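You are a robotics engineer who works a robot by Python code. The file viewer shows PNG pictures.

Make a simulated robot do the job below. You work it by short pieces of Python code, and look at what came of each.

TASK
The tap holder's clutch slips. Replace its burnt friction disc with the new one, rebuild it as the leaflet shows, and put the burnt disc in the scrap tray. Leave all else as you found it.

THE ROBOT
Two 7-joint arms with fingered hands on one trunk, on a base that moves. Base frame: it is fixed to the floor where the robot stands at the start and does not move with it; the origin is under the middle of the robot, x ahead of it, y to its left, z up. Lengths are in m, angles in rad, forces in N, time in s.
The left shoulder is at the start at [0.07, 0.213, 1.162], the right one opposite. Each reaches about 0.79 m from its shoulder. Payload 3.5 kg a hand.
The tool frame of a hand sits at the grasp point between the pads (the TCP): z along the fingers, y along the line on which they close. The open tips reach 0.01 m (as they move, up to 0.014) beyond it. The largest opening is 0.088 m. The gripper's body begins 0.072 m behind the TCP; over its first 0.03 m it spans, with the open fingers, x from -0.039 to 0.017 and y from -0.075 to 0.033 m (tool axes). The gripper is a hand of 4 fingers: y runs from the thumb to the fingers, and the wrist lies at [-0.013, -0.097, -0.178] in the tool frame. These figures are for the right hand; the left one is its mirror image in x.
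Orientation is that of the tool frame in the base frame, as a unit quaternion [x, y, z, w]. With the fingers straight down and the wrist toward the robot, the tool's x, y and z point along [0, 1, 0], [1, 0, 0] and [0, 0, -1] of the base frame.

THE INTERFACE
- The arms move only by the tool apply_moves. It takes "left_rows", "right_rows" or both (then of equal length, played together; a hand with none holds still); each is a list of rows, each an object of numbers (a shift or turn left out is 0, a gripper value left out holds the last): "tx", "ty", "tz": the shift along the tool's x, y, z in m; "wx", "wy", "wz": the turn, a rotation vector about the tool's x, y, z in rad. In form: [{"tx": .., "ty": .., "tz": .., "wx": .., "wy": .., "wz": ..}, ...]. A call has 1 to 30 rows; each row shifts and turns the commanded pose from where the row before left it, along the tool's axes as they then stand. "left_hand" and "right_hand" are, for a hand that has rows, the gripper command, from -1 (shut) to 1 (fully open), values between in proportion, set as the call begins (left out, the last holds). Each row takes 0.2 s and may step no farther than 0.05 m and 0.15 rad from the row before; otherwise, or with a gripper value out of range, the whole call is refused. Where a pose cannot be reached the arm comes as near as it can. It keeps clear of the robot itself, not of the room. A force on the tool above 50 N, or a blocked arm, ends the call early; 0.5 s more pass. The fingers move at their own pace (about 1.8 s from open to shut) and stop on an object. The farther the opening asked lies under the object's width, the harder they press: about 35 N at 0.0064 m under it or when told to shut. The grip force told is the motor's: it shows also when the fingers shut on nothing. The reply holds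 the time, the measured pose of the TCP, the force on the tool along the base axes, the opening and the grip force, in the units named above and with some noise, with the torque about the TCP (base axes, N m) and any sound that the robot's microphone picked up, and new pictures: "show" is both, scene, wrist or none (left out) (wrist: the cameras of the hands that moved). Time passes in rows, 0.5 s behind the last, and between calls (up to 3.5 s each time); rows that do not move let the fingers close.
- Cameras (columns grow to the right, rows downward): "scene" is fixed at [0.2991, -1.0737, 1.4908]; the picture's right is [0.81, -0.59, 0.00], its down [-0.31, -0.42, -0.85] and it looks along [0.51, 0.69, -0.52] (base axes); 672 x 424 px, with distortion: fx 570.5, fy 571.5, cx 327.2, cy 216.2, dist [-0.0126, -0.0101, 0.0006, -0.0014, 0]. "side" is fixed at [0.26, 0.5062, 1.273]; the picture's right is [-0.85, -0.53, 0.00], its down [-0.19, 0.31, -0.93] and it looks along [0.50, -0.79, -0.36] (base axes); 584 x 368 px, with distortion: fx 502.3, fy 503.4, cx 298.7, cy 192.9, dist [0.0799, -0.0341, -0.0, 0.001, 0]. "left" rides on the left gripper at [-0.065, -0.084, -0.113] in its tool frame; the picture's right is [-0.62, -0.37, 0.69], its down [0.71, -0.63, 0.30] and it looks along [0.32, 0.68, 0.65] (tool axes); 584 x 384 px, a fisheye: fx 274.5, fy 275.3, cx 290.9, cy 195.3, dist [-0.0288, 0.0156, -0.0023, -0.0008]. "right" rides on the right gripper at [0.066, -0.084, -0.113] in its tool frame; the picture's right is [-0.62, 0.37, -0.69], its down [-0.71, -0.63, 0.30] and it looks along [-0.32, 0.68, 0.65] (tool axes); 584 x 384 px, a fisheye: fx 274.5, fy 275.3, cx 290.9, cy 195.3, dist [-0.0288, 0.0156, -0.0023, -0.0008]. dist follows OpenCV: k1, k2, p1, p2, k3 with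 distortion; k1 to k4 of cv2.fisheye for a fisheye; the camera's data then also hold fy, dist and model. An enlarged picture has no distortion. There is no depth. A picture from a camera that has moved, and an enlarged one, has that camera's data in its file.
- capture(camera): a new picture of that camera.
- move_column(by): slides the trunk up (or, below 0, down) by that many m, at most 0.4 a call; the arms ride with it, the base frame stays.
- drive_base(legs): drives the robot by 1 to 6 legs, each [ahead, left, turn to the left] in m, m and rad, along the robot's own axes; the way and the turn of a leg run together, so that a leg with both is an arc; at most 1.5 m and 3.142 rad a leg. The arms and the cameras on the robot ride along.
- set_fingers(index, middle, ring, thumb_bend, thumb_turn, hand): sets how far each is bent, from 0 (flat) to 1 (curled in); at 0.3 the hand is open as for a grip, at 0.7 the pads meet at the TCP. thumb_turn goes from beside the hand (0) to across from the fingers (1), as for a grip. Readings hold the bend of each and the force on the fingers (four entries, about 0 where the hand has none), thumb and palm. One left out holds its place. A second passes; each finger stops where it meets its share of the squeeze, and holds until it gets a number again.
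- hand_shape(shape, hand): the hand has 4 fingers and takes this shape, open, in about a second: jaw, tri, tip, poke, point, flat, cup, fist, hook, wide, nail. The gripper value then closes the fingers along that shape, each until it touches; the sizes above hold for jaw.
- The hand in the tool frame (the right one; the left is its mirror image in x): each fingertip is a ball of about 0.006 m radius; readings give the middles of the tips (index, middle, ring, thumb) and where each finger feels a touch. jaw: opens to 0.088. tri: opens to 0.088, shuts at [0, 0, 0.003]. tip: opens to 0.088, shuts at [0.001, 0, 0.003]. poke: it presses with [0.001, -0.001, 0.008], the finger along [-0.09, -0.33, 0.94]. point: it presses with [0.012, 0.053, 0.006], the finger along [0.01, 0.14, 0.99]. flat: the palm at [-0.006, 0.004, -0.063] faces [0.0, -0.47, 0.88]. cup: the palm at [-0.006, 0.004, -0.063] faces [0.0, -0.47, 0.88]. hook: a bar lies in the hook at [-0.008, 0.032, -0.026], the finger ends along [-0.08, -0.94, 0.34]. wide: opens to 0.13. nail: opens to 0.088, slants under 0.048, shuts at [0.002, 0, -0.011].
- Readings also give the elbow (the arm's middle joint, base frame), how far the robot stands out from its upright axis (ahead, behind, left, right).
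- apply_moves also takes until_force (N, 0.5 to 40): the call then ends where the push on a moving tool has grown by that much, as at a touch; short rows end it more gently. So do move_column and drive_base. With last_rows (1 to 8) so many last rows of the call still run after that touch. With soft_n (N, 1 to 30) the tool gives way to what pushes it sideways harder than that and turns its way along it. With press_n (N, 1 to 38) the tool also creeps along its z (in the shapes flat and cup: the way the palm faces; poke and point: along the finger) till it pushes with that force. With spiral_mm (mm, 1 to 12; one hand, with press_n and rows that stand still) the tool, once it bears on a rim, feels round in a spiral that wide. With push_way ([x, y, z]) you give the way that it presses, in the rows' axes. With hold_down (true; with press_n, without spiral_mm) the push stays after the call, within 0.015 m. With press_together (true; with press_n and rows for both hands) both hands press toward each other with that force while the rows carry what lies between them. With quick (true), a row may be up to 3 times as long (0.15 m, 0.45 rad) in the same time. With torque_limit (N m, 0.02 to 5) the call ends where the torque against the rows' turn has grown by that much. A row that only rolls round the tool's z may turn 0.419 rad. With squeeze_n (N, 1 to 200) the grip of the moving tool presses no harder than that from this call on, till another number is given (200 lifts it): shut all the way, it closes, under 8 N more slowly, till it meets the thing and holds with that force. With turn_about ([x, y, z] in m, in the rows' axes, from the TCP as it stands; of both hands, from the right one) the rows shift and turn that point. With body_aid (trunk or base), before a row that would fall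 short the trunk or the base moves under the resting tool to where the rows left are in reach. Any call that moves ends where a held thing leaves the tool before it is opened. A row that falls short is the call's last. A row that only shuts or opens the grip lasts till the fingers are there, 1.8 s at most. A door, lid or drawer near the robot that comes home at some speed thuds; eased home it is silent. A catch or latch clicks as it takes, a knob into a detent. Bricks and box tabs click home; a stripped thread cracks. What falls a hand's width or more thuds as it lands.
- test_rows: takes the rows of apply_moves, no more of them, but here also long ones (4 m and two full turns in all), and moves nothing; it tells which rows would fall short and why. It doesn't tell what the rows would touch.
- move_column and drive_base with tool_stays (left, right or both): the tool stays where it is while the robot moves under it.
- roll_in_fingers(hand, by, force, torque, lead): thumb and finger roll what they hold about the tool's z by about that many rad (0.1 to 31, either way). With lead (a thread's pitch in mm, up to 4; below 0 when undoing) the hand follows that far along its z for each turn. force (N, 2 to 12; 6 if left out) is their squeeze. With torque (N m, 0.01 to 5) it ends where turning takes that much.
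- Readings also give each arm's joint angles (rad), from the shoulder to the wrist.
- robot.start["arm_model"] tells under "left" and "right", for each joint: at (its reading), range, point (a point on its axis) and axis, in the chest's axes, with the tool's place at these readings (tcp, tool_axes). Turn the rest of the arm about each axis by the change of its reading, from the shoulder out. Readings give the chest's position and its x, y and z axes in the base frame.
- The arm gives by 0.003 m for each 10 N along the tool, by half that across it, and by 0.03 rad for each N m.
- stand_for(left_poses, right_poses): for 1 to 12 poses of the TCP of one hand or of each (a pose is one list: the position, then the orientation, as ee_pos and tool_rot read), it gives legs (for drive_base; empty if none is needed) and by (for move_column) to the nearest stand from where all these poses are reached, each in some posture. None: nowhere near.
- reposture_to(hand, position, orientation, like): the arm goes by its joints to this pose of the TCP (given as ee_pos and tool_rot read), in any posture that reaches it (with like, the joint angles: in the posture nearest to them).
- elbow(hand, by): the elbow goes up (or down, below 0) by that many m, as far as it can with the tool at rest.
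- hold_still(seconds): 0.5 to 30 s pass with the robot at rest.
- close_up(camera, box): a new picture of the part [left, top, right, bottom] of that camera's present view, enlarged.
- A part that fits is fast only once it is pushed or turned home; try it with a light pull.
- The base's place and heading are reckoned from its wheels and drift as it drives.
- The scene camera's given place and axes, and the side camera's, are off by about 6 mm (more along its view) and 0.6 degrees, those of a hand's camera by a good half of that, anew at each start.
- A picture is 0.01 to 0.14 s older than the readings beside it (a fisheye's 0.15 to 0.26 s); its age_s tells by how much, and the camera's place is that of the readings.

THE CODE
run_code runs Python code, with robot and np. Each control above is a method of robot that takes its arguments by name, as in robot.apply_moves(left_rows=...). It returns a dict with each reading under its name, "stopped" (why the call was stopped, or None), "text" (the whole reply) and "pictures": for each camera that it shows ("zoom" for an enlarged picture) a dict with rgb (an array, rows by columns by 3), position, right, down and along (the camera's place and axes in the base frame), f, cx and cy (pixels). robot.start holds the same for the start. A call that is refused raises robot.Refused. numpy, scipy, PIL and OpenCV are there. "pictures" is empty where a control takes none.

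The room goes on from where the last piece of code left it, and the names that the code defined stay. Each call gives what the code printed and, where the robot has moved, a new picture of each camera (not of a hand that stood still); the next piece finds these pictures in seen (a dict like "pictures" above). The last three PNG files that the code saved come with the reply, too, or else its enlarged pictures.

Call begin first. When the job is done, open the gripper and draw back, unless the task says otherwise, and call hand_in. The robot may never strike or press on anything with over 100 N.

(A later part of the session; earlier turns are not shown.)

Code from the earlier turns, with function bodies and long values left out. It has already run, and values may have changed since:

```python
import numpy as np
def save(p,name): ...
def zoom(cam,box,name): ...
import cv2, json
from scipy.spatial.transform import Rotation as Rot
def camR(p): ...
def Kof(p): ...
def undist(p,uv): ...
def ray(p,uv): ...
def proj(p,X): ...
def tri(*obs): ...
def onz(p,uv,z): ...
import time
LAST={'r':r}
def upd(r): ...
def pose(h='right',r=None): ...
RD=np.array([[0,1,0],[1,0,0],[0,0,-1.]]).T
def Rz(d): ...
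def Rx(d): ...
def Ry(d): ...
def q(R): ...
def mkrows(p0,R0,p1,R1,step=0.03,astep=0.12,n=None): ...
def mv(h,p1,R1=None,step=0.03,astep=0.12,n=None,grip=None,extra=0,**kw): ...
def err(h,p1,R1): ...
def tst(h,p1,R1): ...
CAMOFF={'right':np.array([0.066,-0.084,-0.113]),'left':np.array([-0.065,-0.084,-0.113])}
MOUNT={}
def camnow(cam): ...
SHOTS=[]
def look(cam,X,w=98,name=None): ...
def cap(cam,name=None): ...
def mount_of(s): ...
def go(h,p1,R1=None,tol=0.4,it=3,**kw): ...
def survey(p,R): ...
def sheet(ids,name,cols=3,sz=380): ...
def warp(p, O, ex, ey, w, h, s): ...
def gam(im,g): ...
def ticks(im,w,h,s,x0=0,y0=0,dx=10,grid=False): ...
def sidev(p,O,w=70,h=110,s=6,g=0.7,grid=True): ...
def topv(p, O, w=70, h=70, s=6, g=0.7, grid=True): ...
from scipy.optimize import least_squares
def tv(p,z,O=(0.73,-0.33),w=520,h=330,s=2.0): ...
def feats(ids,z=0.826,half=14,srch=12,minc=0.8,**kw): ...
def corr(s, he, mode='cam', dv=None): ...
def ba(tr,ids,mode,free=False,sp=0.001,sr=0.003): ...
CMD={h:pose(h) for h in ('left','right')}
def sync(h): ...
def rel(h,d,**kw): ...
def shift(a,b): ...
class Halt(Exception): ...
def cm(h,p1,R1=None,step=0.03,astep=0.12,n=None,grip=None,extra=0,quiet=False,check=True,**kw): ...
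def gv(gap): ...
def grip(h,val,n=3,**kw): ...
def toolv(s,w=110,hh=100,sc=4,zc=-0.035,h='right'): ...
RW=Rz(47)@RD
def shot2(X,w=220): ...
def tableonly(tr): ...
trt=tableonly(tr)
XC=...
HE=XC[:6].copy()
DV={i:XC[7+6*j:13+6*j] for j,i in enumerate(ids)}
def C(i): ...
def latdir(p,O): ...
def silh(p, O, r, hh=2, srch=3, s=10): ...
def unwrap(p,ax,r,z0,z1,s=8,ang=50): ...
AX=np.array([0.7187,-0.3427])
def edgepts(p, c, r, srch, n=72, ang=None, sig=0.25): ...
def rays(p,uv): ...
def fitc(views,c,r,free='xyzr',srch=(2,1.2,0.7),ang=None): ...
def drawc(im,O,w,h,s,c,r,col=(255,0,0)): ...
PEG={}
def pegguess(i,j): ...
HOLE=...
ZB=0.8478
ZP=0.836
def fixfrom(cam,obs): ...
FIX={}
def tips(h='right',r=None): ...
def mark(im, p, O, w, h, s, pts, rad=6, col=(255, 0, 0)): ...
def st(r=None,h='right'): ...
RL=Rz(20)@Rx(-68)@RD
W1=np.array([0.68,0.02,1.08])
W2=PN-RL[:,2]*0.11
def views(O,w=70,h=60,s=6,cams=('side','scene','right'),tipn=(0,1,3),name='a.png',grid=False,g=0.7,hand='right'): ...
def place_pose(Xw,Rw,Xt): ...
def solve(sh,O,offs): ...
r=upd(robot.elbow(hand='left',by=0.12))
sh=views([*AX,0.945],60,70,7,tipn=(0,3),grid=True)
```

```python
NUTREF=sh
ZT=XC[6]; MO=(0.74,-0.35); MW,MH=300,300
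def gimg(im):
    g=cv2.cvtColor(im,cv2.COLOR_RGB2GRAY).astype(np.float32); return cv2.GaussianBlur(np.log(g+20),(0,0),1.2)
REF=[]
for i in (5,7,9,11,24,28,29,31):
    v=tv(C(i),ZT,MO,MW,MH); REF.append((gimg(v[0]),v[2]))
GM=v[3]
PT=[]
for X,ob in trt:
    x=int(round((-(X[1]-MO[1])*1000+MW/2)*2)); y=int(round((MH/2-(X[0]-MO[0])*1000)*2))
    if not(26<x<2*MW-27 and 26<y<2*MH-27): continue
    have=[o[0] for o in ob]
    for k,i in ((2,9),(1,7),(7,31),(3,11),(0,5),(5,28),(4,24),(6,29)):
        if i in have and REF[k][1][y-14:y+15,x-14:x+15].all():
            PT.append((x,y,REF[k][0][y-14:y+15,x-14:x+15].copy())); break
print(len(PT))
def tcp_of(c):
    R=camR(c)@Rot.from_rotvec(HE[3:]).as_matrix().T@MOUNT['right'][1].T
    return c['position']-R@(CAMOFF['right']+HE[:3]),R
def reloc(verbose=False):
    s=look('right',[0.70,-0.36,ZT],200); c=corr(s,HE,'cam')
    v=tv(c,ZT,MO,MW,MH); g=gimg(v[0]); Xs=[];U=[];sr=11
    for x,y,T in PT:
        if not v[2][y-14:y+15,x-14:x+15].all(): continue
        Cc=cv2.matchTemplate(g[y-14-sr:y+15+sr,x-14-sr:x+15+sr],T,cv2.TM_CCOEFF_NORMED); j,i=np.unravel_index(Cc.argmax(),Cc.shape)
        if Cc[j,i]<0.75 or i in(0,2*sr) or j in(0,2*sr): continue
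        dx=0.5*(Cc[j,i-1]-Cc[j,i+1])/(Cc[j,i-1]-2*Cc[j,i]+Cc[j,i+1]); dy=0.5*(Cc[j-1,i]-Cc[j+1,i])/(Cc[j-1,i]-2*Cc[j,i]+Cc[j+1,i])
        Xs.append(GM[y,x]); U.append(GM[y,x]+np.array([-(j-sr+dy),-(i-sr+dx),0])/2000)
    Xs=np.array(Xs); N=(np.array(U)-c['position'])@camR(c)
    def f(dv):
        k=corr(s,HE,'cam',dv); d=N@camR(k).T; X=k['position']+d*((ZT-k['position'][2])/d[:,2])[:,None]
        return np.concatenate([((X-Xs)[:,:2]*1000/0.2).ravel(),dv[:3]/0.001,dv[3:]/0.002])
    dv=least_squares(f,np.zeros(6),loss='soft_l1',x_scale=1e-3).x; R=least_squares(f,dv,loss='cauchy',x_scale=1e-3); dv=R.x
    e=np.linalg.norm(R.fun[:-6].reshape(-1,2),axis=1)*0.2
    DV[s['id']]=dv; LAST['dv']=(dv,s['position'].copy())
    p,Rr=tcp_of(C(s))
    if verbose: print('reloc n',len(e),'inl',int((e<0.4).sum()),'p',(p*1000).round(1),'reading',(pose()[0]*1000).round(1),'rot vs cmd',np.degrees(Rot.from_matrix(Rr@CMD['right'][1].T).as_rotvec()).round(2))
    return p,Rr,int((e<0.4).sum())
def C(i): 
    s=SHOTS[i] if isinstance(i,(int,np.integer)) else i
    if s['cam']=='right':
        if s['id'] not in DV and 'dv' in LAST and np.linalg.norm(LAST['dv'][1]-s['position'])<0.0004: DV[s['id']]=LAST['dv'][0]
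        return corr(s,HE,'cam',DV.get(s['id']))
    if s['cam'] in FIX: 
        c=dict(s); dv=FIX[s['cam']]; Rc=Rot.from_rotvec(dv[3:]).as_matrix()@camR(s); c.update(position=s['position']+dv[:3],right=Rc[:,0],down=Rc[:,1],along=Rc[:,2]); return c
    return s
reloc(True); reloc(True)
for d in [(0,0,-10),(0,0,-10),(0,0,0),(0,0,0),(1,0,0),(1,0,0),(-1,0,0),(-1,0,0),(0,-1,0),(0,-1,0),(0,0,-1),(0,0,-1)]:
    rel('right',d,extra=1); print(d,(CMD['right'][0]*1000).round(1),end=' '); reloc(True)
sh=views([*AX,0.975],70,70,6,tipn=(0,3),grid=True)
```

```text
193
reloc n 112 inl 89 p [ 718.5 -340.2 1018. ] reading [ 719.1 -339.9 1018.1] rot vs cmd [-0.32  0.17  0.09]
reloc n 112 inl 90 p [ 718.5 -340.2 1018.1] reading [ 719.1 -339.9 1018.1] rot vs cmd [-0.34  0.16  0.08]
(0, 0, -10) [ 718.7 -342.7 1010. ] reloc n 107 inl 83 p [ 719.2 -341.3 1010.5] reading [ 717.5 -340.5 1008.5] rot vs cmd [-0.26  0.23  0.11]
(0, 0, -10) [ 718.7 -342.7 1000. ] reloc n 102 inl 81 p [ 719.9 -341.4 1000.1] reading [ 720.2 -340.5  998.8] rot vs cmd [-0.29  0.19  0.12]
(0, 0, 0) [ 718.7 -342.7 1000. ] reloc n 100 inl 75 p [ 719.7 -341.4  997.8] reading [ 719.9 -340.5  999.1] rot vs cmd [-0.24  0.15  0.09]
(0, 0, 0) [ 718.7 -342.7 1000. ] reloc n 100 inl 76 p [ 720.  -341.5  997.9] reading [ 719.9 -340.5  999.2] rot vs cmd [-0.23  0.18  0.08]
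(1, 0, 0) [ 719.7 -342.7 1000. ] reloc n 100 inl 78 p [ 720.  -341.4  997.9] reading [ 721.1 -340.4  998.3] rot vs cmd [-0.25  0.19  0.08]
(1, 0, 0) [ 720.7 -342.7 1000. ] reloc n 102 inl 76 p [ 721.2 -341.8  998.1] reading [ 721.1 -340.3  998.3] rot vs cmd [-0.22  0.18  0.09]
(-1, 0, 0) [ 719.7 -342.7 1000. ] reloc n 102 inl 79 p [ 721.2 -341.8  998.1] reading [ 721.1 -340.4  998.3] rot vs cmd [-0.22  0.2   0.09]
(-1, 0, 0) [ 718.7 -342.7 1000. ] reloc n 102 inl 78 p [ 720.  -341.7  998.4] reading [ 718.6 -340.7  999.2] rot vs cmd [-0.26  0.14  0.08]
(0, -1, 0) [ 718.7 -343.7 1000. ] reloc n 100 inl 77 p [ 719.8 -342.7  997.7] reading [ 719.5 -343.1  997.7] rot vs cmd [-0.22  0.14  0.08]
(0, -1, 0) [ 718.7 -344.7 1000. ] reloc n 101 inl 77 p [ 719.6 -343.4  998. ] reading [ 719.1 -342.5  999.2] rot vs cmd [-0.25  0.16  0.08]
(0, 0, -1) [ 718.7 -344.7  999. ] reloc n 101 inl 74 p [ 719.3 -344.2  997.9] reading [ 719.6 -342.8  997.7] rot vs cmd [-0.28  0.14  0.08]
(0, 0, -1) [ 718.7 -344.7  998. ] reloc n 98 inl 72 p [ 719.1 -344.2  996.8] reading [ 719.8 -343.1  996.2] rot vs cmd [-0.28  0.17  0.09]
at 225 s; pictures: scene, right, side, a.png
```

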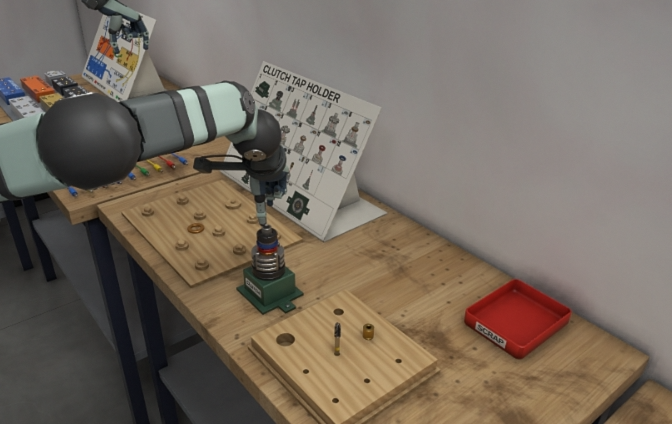

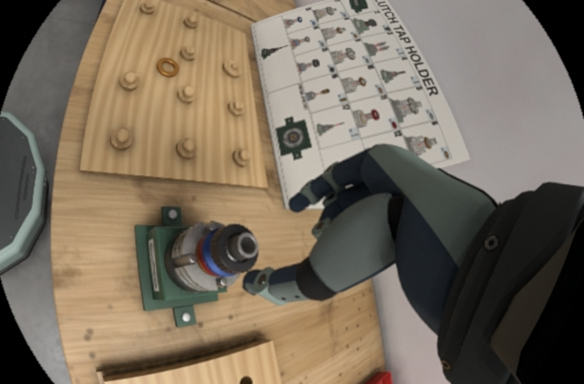

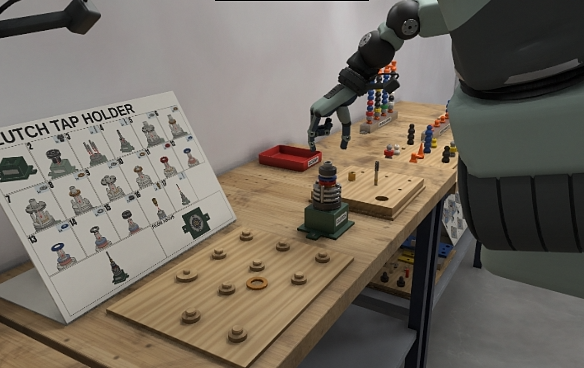

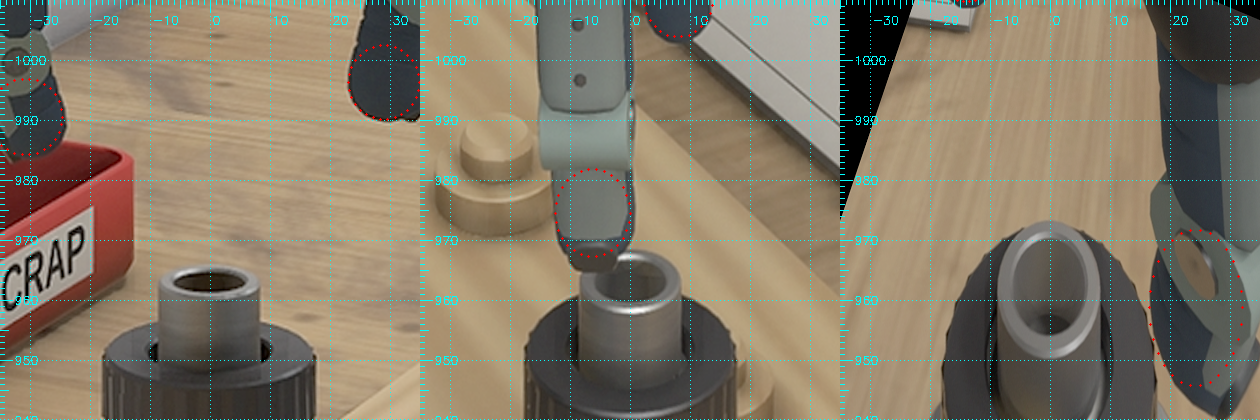

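```python
VIS={}
def align(P,tol=0.45,it=4,verbose=True,uf=None):
    P=np.array(P,float)
    for k in range(it+1):
        p,R,n=reloc(); e=(P-p)*1000
        if n<12: raise Halt('reloc poor %d'%n)
        if np.abs(e).max()<tol or k==it: break
        if np.abs(e).max()>8: raise Halt('far %s'%e)
        e=np.where(np.abs(e)<tol*0.6,0,e)
        rel('right',e,n=1,extra=3)
    VIS['p']=p; VIS['R']=R; VIS['t']=LAST['r']['time']
    if verbose: print('aligned',(p*1000).round(1),'err',((P-p)*1000).round(1),'n',n,'it',k)
    return p,R
def cmd_fix():
    # make CMD equal the true pose seen by the camera
    p,R,n=reloc(); CMD['right']=(p,CMD['right'][1]); return p
_old_cm=cm
def cm(h,p1,R1=None,step=0.03,astep=0.12,n=None,grip=None,extra=0,quiet=False,check=True,**kw):
    p0,R0=CMD[h]; R1=R0 if R1 is None else R1; p1=np.array(p1,float)
    rows=mkrows(p0,R0,p1,R1,step,astep,n)+[{'tx':0.0}]*extra
    big=np.linalg.norm(p1-p0)>0.015 or np.linalg.norm(Rot.from_matrix(R0.T@R1).as_rotvec())>0.08
    if check and big:
        t=robot.test_rows(**{h+'_rows':rows if len(rows)<=30 else mkrows(p0,R0,p1,R1,n=30)})['text']
        if 'every row is in reach' not in t: raise Halt(t)
    while rows:
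        a={h+'_rows':rows[:30]}; rows=rows[30:]
        if grip is not None: a[h+'_hand']=grip; grip=None
        r=upd(robot.apply_moves(**a,**kw))
        if 'heard' in r['text']: print([l for l in r['text'].split('\n') if 'heard' in l])
        if r['stopped']:
            pm,Rm=pose(h); CMD[h]=(pm,R1 if np.allclose(R0,R1) else Rm)
            if not quiet: raise Halt('STOPPED '+str(r['stopped']))
            return r
        if 'short' in r['text']:
            sync(h); raise Halt(str([l for l in r['text'].split('\n') if 'short' in l]))
    CMD[h]=(p1,R1)
    e=np.linalg.norm(pose(h)[0]-p1)
    if e>0.006: print('note: off by',err(h,p1,R1)); sync(h)
    if any(k in kw for k in('soft_n','press_n')): sync(h)
    return r
def tips(h='right',r=None):
    r=r or LAST['r']; p,R=pose(h,r)
    if h=='right' and VIS.get('t') is not None and abs(VIS['t']-r['time'])<0.05: p,R=VIS['p'],VIS['R']
    return p+np.array(r[h+'_fingertips'])@R.T
cmd_fix()
cm('right',[*AX,0.953],step=0.008,until_force=3,extra=3)
align([*AX,0.949]); st()
sh=views([*AX,0.945],80,60,5.5,tipn=(0,3),grid=True)
```

```text
aligned [ 718.3 -343.1  949.4] err [ 0.4  0.4 -0.4] n 65 it 1
pos [ 718.  -341.9  949.7] F [-0.3, 0.1, -0.5] T [-0.02, -0.01, -0.01] gap 0.0513 gf 0.0 ff [0.0, 0.1, 0.0, 0.0, 0.0, 0.0] stop None
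   tips [[0.0, 31.3, 2.8], [-8.1, -4.4, -40.0], [0.0, -31.6, 3.2]] ['left_mean force: [-0.04, 0.01, 0.35]', 'right_mean force: [-0.12, 0.2, -0.11]']
at 228 s; pictures: scene, right, side, a.png
```

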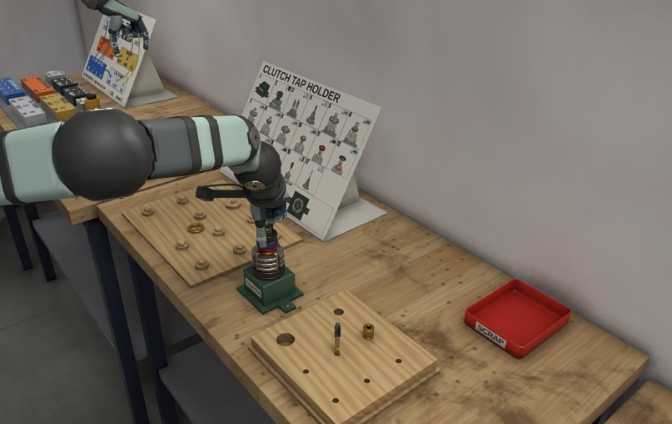

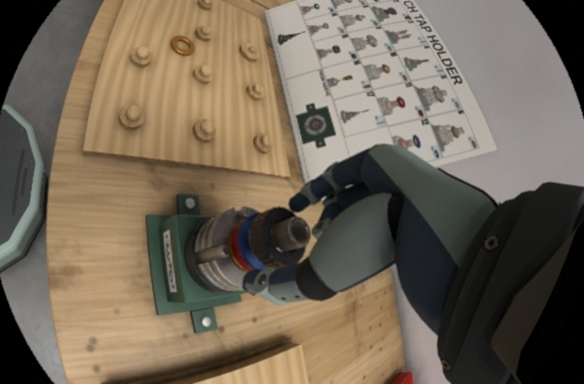

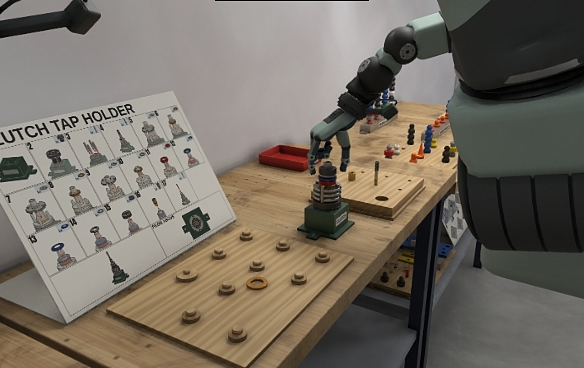

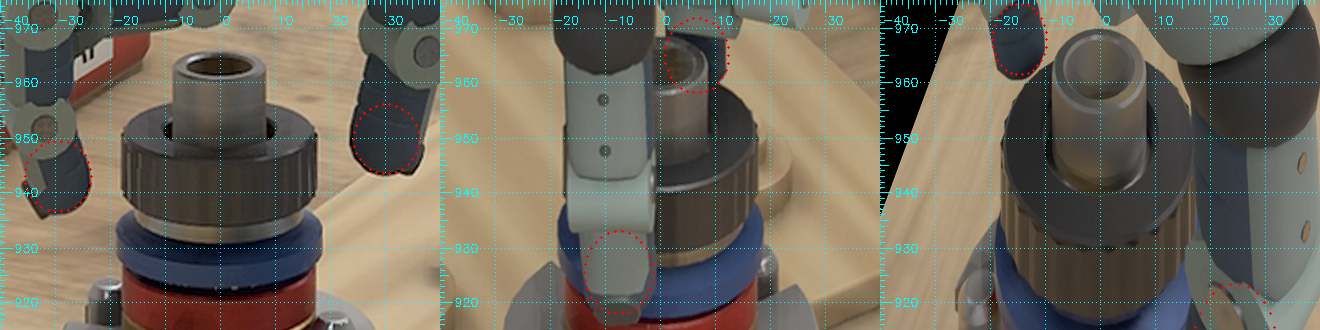

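```python
r=grip('right',-1,n=6,squeeze_n=20); st()
for k in range(8):
    r=cm('right',CMD['right'][0],Rz(2.5)@CMD['right'][1],extra=2,torque_limit=0.7,quiet=True)
    print(k,r['right_ft_torque'],r['right_mean force'],r['stopped'],r.get('right_touch'))
    if r['stopped']: break
sh=views([*AX,0.935],80,70,5.5,tipn=(0,3))
```

```text
pos [ 719.6 -342.4  949.5] F [3.7, -0.4, 1.2] T [0.05, -0.03, -0.05] gap 0.025 gf 19.9 ff [20.3, 0.0, 0.0, 0.0, 19.0, 0.1] stop None
   tips [[1.9, 18.4, 3.9], [-5.6, -1.8, -47.8], [1.1, -20.1, 1.9]] ['left_mean force: [0.06, 0.04, 0.0]', 'right_mean force: [1.19, -0.04, 0.17]', 'right_touch: [[0.0014, 0.0176, 0.0036], -, -, [0.0009, -0.017, 0.0024]]']
0 [0.02, 0.0, -0.12] [2.19, -1.72, 0.02] None [[0.0025, 0.0174, 0.004], None, None, [0.0017, -0.0167, 0.0017]]
1 [0.01, -0.03, -0.13] [2.95, -0.94, 0.24] None [[0.0018, 0.0173, 0.0039], None, None, [0.0019, -0.0169, 0.0019]]
2 [0.02, -0.06, -0.14] [3.28, -0.84, 0.0] None [[0.0015, 0.0172, 0.0037], None, None, [0.0038, -0.0171, 0.0019]]
3 [0.01, 0.0, -0.19] [2.73, -1.3, 0.21] None [[0.0014, 0.0171, 0.0039], None, None, [0.0029, -0.0165, 0.0025]]
4 [-0.03, -0.03, -0.2] [3.31, 0.36, -0.09] None [[0.0017, 0.0171, 0.004], None, None, [0.0034, -0.0163, 0.0033]]
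5 [-0.02, -0.02, -0.28] [2.44, -0.7, -0.22] None [[0.002, 0.0169, 0.0039], None, None, [0.0042, -0.0173, 0.0025]]
6 [-0.02, -0.04, -0.25] [2.55, -0.48, -0.15] None [[0.0007, 0.0164, 0.0038], None, None, [0.0031, -0.0171, 0.0018]]
7 [-0.03, -0.01, -0.24] [2.38, 0.68, -0.41] None [[0.0001, 0.0168, 0.0042], None, None, [0.002, -0.017, 0.0033]]
at 237 s; pictures: scene, right, side, a.png
```

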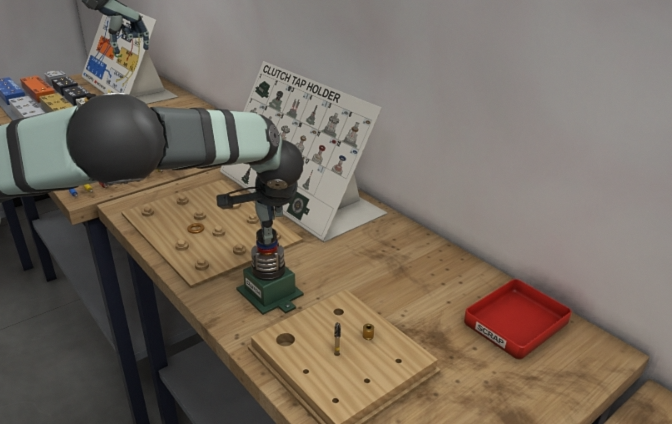

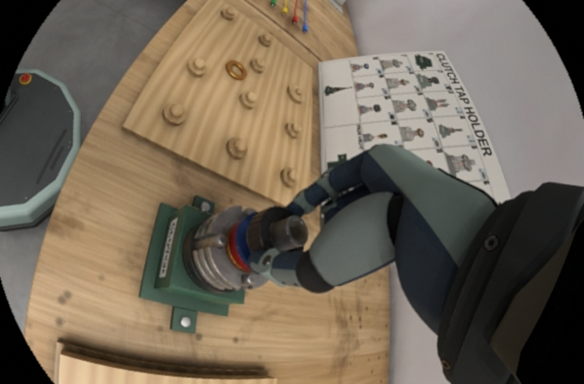

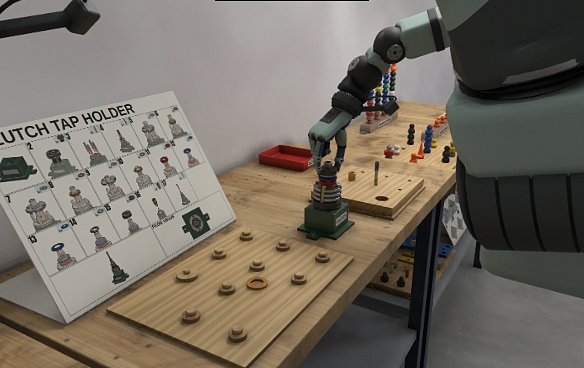

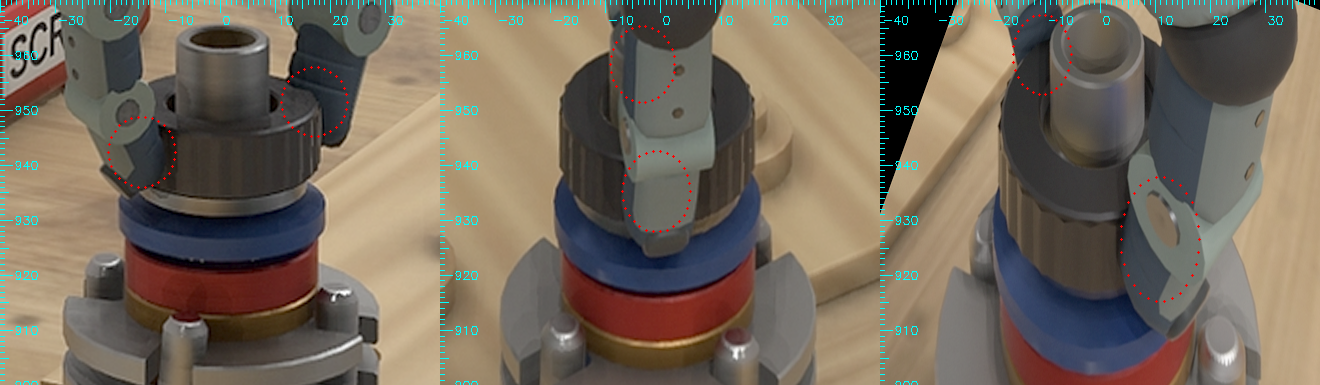

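```python
grip('right',gv(0.046),n=5)
cm('right',CMD['right'][0],RW,extra=3)
align([*AX,0.949])
r=upd(robot.roll_in_fingers(hand='right',by=-3.14,force=10,lead=-1.5)); print(r['text'][:600]); st(); print([l for l in r['text'].split('\n') if 'roll' in l])
sh=views([*AX,0.935],80,70,5.5,tipn=(0,3),grid=True)
```

```text
aligned [ 718.6 -342.6  949.8] err [ 0.1 -0.1 -0.8] n 61 it 4
time: 275.6
left_ee_pos: [0.7421, 0.2889, 1.1313]
left_tool_rot: [0.707, 0.707, 0.002, -0.002]
left_ft_force: [-0.2, 0.3, 0.7]
left_mean force: [-0.09, -0.04, -0.1]
left_ft_torque: [0.03, 0.01, 0.01]
left_finger_gap: 0.0563
left_gripper_force: 0.1
left_shape: tip
left_bend: [0.44, 0.93, 0.95, 0.45, 1.0]
left_finger forces: [0.0, 0.0, 0.0, 0.0, 0.0, 0.0]
left_fingertips: [[0.0011, 0.034, 0.0029], [0.007, -0.0033, -0.0403], [0.0208, -0.0062, -0.0473], [-0.0006, -0.0362, 0.0028]]
left_joint angles: [2.901, 0.29, -0.298, 1.759, -0.065, -0.459, -0.389]
left_elbow: [0.378, 0.2311, 1.4266]
right_ee_p
pos [ 718.  -340.5  949.8] F [-0.2, 0.2, -0.8] T [0.02, 0.01, 0.02] gap 0.0374 gf 0.1 ff [0.0, 0.0, 0.1, 0.0, 0.0, 0.0] stop None
   tips [[1.3, 23.9, 2.9], [-7.5, -2.6, -40.3], [-0.4, -26.1, 3.5]] ['left_mean force: [-0.09, -0.04, -0.1]', 'right_mean force: [-0.06, -0.13, -0.42]']
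['fingers rolled: -3.142']
at 276 s; pictures: scene, right, side, a.png
```

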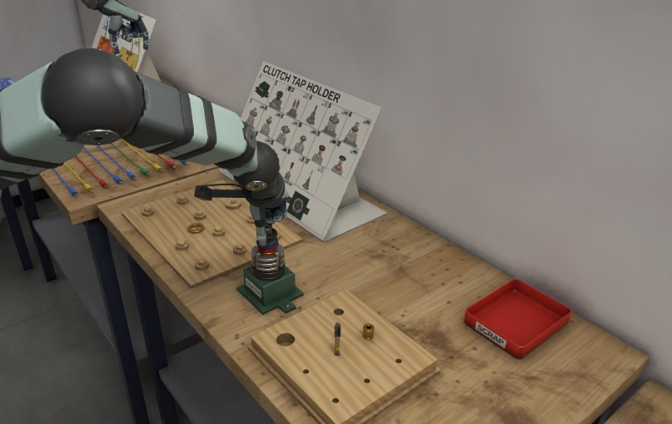

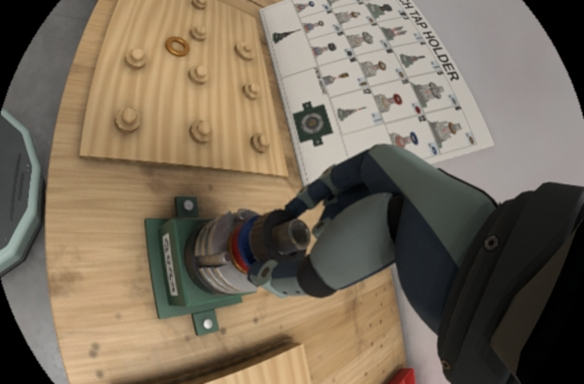

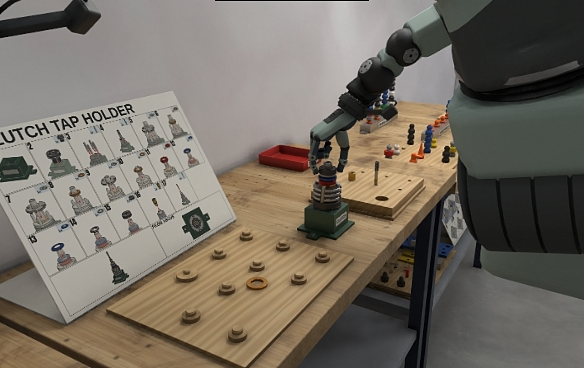

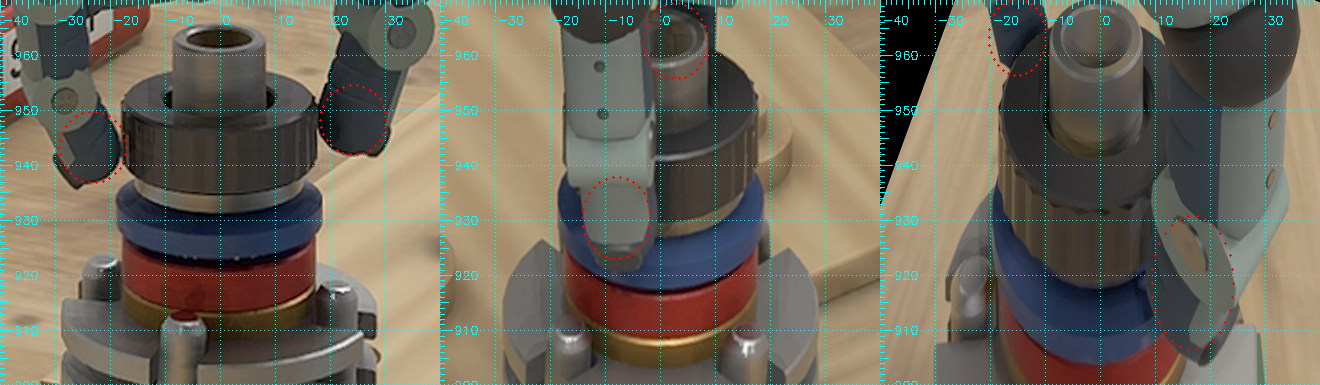

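```python
def nutz(c,z0=0.951,srch=3.0):
    # height of the nut's front face seen from the side camera: profile along a vertical line at r=17.5
    ex,d=latdir(c,[*AX,0.95]); a0=np.arctan2(-d[1],-d[0]); A=a0+np.radians(np.linspace(-25,25,30)); Z=np.arange(0.925,0.975,0.0001)
    G=np.stack([AX[0]+0.0175*np.cos(A)[None]+0*Z[:,None],AX[1]+0.0175*np.sin(A)[None]+0*Z[:,None],Z[:,None]+0*A[None]],-1)
    uv=proj(c,G.reshape(-1,3)).reshape(len(Z),len(A),2).astype(np.float32)
    pr=cv2.remap(c['rgb'].astype(np.float32),uv[...,0],uv[...,1],cv2.INTER_LINEAR).mean((1,2)); g=np.gradient(cv2.GaussianBlur(pr[:,None],(0,0),2)[:,0])
    m=np.abs(Z-z0)<srch/1000; return round(Z[np.argmax(g*m)]*1000,1)
print(nutz(NUTREF[0]),nutz(sh[0]))
t0=time.time()
r=upd(robot.roll_in_fingers(hand='right',by=-6.28,force=8,lead=-2.0)); st(); print([l for l in r['text'].split('\n') if 'roll' in l],r['time'],time.time()-t0,r['right_joint angles'])
sync('right'); reloc(True)
sh=views([*AX,0.94],80,70,5.5,tipn=(0,3),grid=True); print(nutz(sh[0],0.954))
```

```text
951.3 953.4
pos [ 718.3 -339.9  952.5] F [-0.1, 0.6, 0.5] T [0.0, 0.01, -0.02] gap 0.0401 gf 0.0 ff [0.0, 0.1, 0.0, 0.0, 0.0, 0.0] stop None
   tips [[-0.5, 25.5, 3.1], [-7.0, -2.4, -39.3], [0.7, -26.1, 1.5]] ['left_mean force: [-0.18, 0.14, 0.0]', 'right_mean force: [0.03, 0.24, -0.15]']
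['fingers rolled: -6.283'] 313.3 51.469682455062866 [2.531, 0.679, 0.024, 1.899, -0.07, -0.297, -1.243]
reloc n 78 inl 65 p [ 718.5 -341.8  952. ] reading [ 718.3 -339.9  952.5] rot vs cmd [-0.18  0.05  0.03]
957.0
at 313 s; pictures: scene, side, a.png
```

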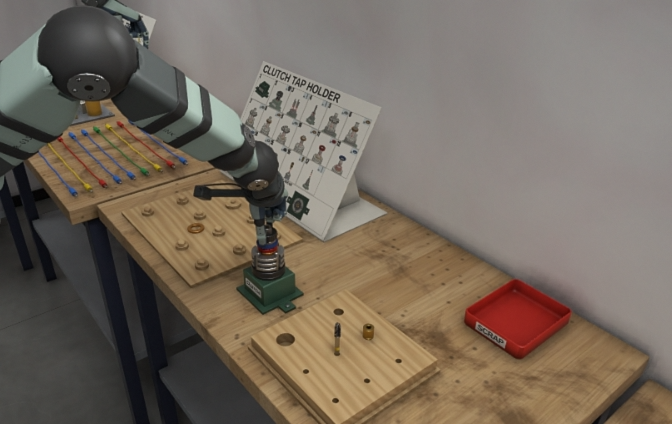

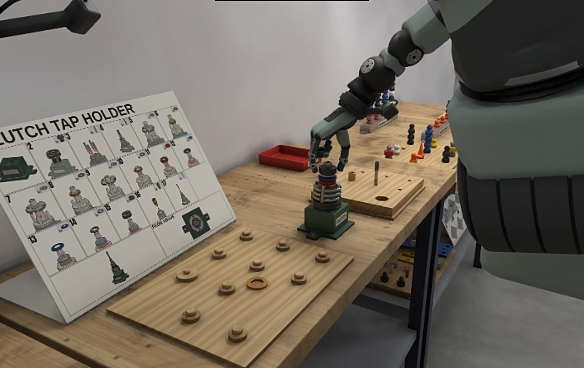

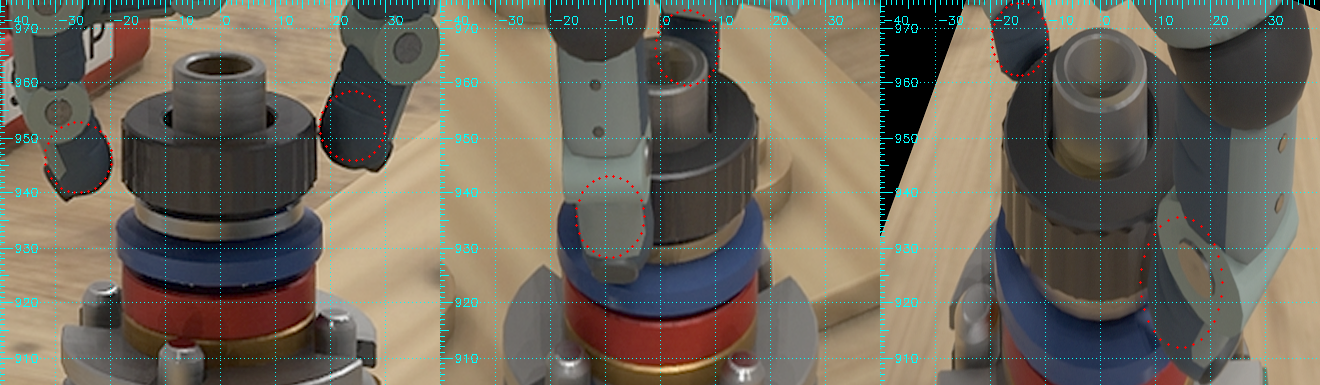

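```python
def roll(by,force,lead,**kw):
    t0=time.time(); r=upd(robot.roll_in_fingers(hand='right',by=by,force=force,lead=lead,**kw)); st()
    print([l for l in r['text'].split('\n') if 'roll' in l or 'stop' in l],r['time'],round(time.time()-t0),r['right_joint angles'],r['right_elbow'])
    CMD['right']=(pose()[0],RW); print('rot err',err('right',pose()[0],RW)[1]); return r
CMD['right']=(CMD['right'][0],RW)
align([*AX,0.952],tol=0.6)
roll(-12.56,6,-1.75)
reloc(True)
sh=views([*AX,0.945],80,70,5.5,tipn=(0,3),grid=True)
```

```text
aligned [ 719.3 -342.3  951.8] err [-0.6 -0.4  0.2] n 68 it 1
pos [ 720.2 -339.8  955.6] F [-0.4, 0.0, 0.4] T [-0.01, 0.02, -0.02] gap 0.042 gf 0.1 ff [0.1, 0.1, 0.1, 0.0, 0.0, 0.0] stop None
   tips [[0.0, 26.8, 2.0], [-7.0, -2.4, -39.3], [0.1, -27.9, 4.1]] ['left_mean force: [-0.03, -0.16, 0.15]', 'right_mean force: [0.02, 0.05, -0.24]']
['fingers rolled: -12.566'] 379.5 90 [2.517, 0.508, -0.152, 1.894, -0.333, -0.272, -1.14] [0.4598, -0.4384, 1.3523]
rot err [-0.5171  1.1891  1.3051]
reloc n 80 inl 68 p [ 719.9 -342.2  955.4] reading [ 720.2 -339.8  955.6] rot vs cmd [ 0.36 -1.1  -1.29]
at 380 s; pictures: scene, right, side, a.png
```

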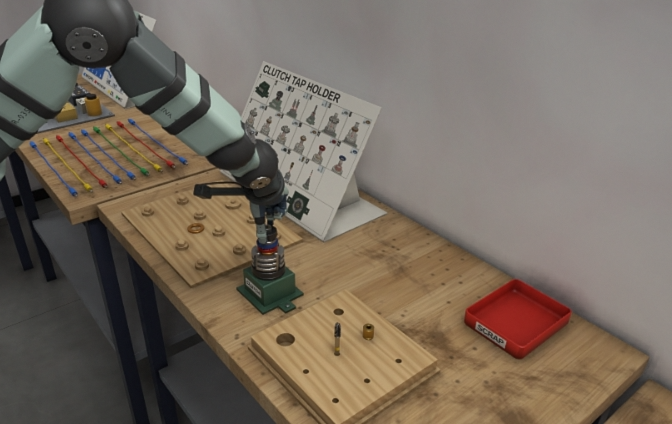

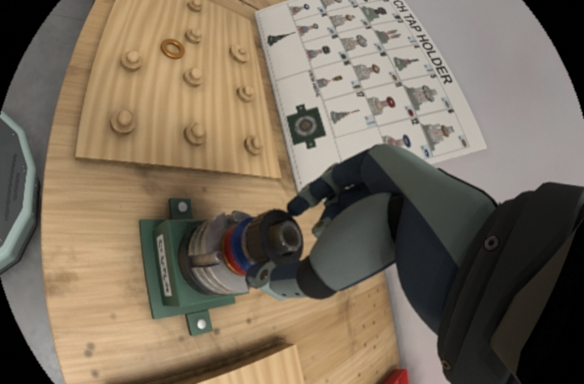

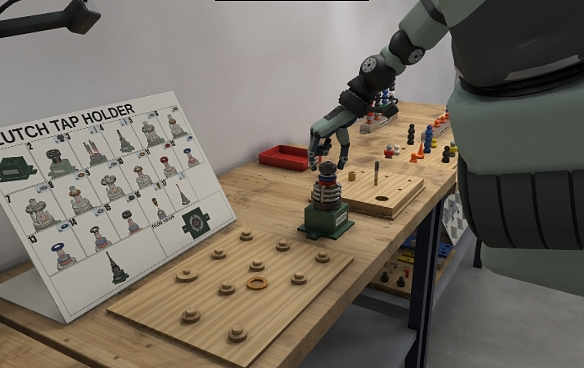

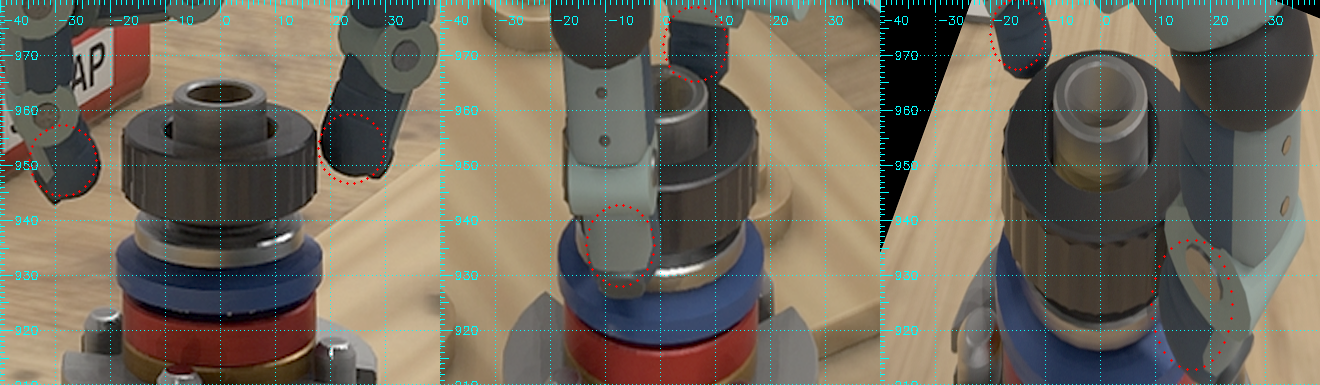

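```python
def square(R=None):
    R=RW if R is None else R
    p,Rv,n=reloc(); CMD['right']=(p,Rv); cm('right',p,R,extra=3,check=False)
square()
align([*AX,0.955],tol=0.6); reloc(True)
roll(-12.56,6,-1.5)
reloc(True)
sh=views([*AX,0.945],80,70,5.5,tipn=(0,3),grid=True)
```

```text
aligned [ 718.9 -342.9  955.5] err [-0.2  0.2 -0.5] n 68 it 1
reloc n 78 inl 66 p [ 718.8 -342.9  955.5] reading [ 718.  -340.2  956.1] rot vs cmd [-0.15 -0.07  0.21]
pos [ 718.1 -343.4  961.7] F [-0.5, 0.7, -0.6] T [-0.01, -0.01, 0.0] gap 0.0266 gf 5.8 ff [5.9, 0.0, 0.0, 0.0, 5.8, 0.0] stop it has come off its thread and is still held
   tips [[0.1, 19.3, 4.6], [-6.5, -2.6, -48.6], [0.1, -21.9, 3.3]] ['right_touch: [[-0.0001, 0.0154, 0.0044], -, -, [0.0, -0.0171, 0.0023]]']
['fingers rolled: -5.585', 'stopped: it has come off its thread and is still held'] 404.4 39 [1.965, 0.166, -0.084, 0.923, -1.121, -1.761, -2.281] [0.5711, -0.3419, 1.2466]
rot err [  -0.1092   -0.2773 -140.1322]
reloc n 71 inl 53 p [ 718.8 -342.7  961.8] reading [ 718.1 -343.4  961.7] rot vs cmd [ -0.04   0.12 140.07]
at 404 s; pictures: scene, right, side, a.png
```

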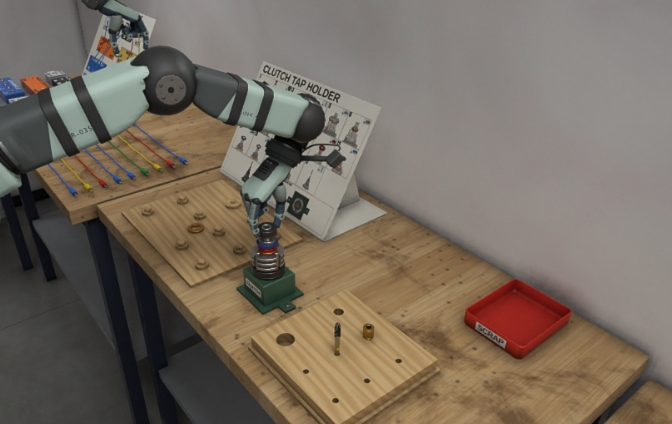

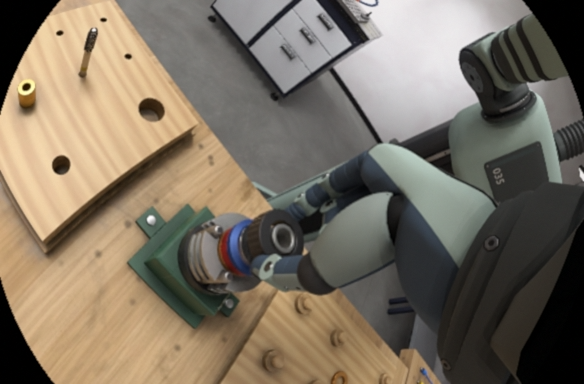

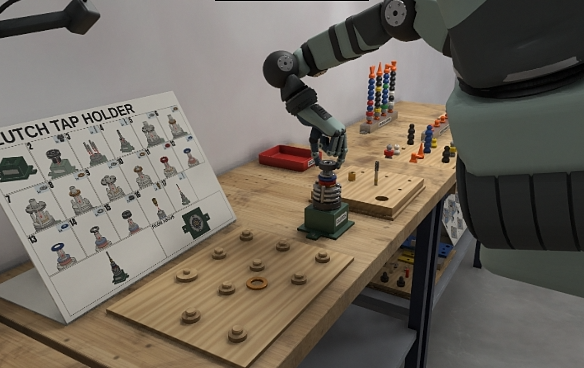

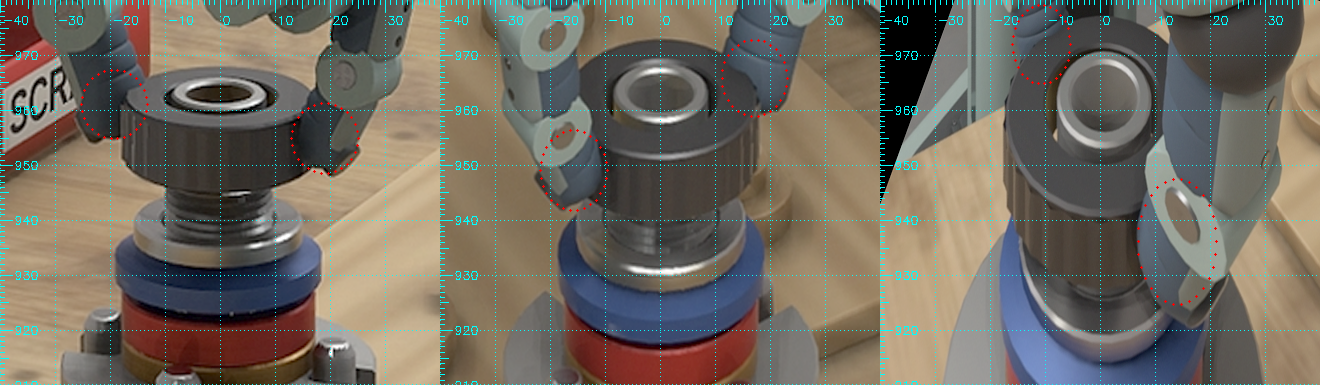

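```python
p,Rv,n=reloc(); CMD['right']=(p,Rv)
rel('right',[0,0,20],step=0.003,until_force=4); rel('right',[0,0,30],step=0.01); st()
cm('right',CMD['right'][0],Rz(117)@RD,astep=0.1); cm('right',CMD['right'][0],RW,astep=0.1); print(LAST['r']['right_joint angles'],LAST['r']['right_elbow'])
def over(xy,z,zs=1.01):
    p=CMD['right'][0]
    if p[2]<zs-0.005: cm('right',[p[0],p[1],zs],step=0.02)
    cm('right',[*xy,zs],step=0.025)
    if z<zs-0.002: cm('right',[*xy,z],step=0.02,extra=3)
    else: cm('right',[*xy,z],extra=3)
over(PEG[(1,1)],ZP+0.011+0.016); st(); print(err('right',*CMD['right']),LAST['r']['right_elbow'])
sh=views([*PEG[(1,1)],ZP+0.012],70,50,6,tipn=(0,3),grid=True)
```

```text
pos [ 717.5 -343.1 1013.2] F [-0.2, 0.0, -1.1] T [0.01, 0.01, 0.01] gap 0.0243 gf 20.1 ff [19.3, 0.0, 0.0, 0.0, 19.3, 0.0] stop None
   tips [[2.2, 19.1, 4.2], [-6.5, -2.6, -48.6], [3.0, -21.1, 3.8]] ['right_touch: [[0.0026, 0.0164, 0.0041], -, -, [0.0015, -0.0175, 0.0029]]']
[2.679, 0.607, -0.024, 1.883, -0.084, -0.445, -1.169] [0.4223, -0.4572, 1.3651]
pos [810.1 -30.7 865.5] F [-0.1, 0.3, -0.8] T [-0.02, 0.03, 0.03] gap 0.0241 gf 19.5 ff [19.1, 0.1, 0.1, 0.0, 19.1, 0.1] stop None
   tips [[2.2, 19.1, 4.2], [-6.5, -2.6, -48.6], [3.0, -21.1, 3.8]] ['left_mean force: [0.3, -0.25, 0.03]', 'right_mean force: [0.41, 0.31, -0.69]', 'right_touch: [[0.0039, 0.0154, 0.0043], -, -, [0.0026, -0.017, 0.0025]]']
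(array([ 2.7749, -0.6948, -2.5   ]), array([-0.1712,  0.1906, -0.4397])) [0.5717, -0.2437, 1.2377]
at 420 s; pictures: scene, right, side, a.png
```

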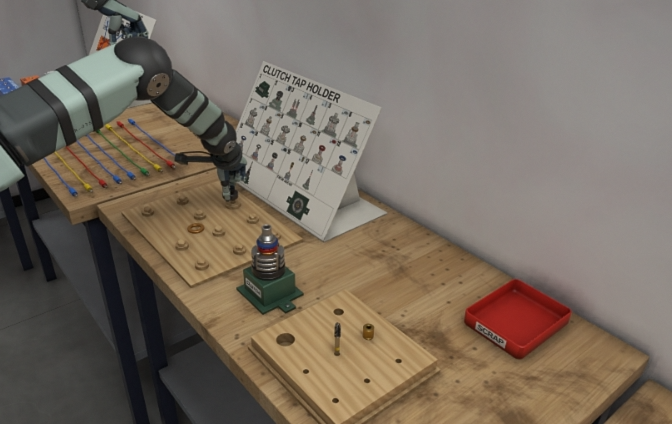

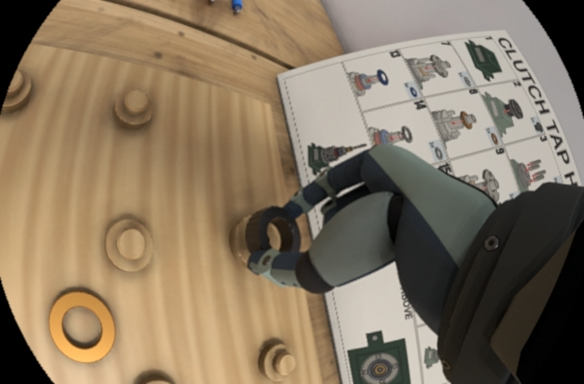

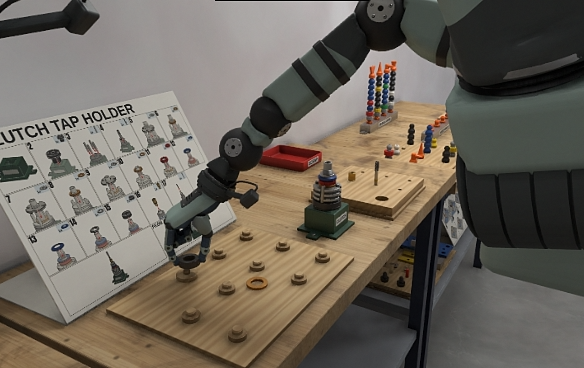

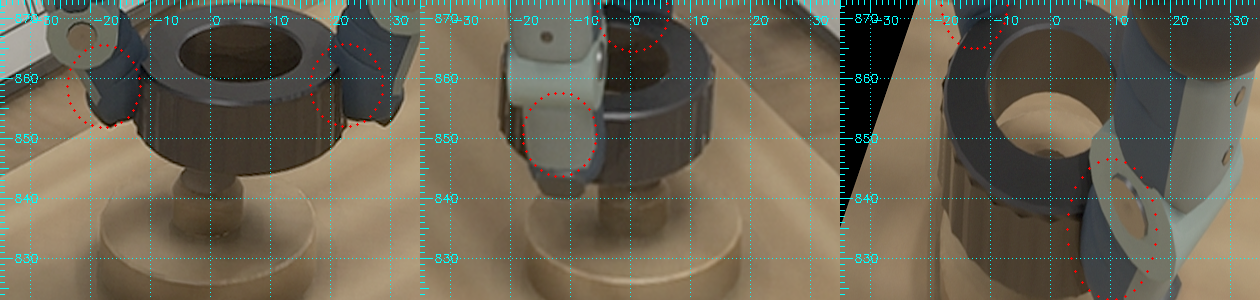

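```python
d=solve(sh,[*PEG[(1,1)],ZP],[5.2,-4.6,-0.6])
rel('right',[-d[0],-d[1],-3],step=0.004,grip=-1,squeeze_n=7)
r=rel('right',[0,0,-20],step=0.002,until_force=2.5,quiet=True); st()
sh=views([*PEG[(1,1)],ZP+0.008],70,50,6,tipn=(0,3),grid=True)
```

```text
offset [-6.   -1.08] res [-0.28 -0.3   0.34]
pos [817.9 -31.3 847.2] F [0.4, 0.4, 1.1] T [0.04, -0.02, -0.02] gap 0.0271 gf 6.9 ff [7.3, 0.0, 0.1, 0.0, 6.8, 0.1] stop stopped in row 11 (right hand): the force on the tool changed by as much as was asked; the commanded pose now lies on the row's line, as far along as the tool got
   tips [[-0.4, 19.1, 4.2], [-6.5, -2.6, -48.6], [0.0, -22.4, 1.4]] ['right_touch: [[0.0001, 0.0157, 0.004], -, -, [0.0006, -0.0182, 0.0019]]']
at 424 s; pictures: scene, right, side, a.png
```

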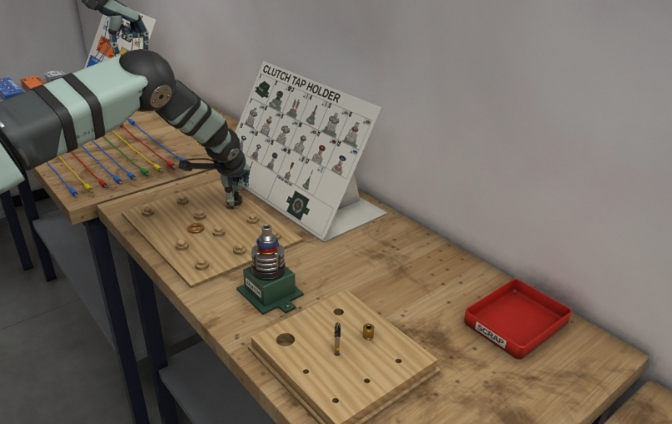

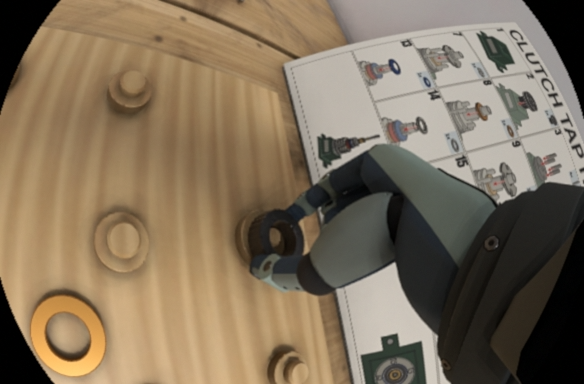

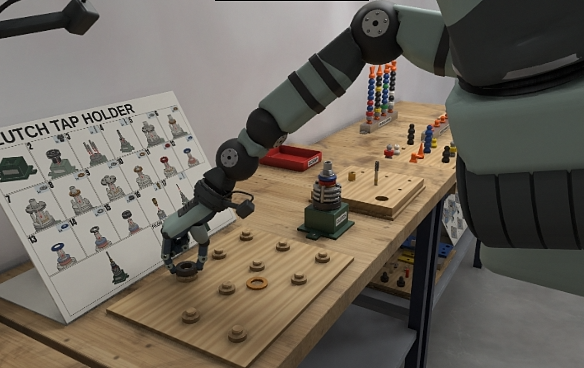

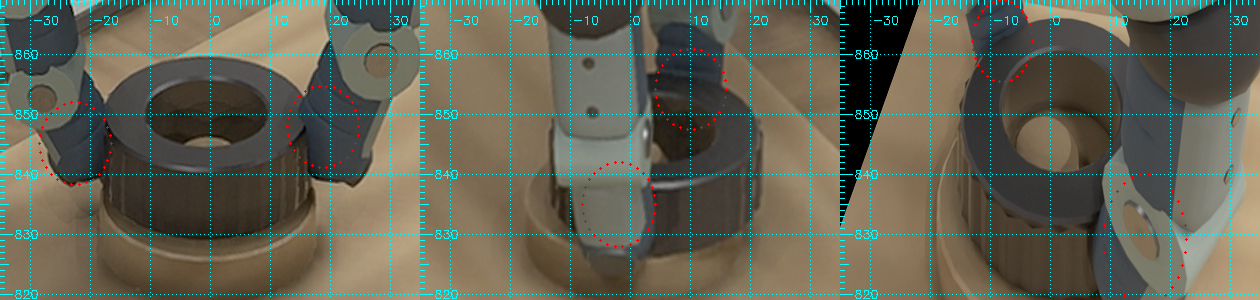

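```python
grip('right',gv(0.048),n=5)
over(AX,0.985); cmd_fix(); align([*AX,0.985],tol=0.7)
sh=views([*AX,0.937],50,60,9,tipn=(0,3),grid=False,g=0.6)
sheet([unwrap(sh[0],AX,r,0.905,0.966,10,ang=40) for r in(10,15.5,17.5,18.6)],'b.png',cols=4,sz=None)
```

```text
aligned [ 718.9 -342.3  985.2] err [-0.2 -0.4 -0.2] n 77 it 1
at 435 s; pictures: scene, right, side, a.png, b.png
```

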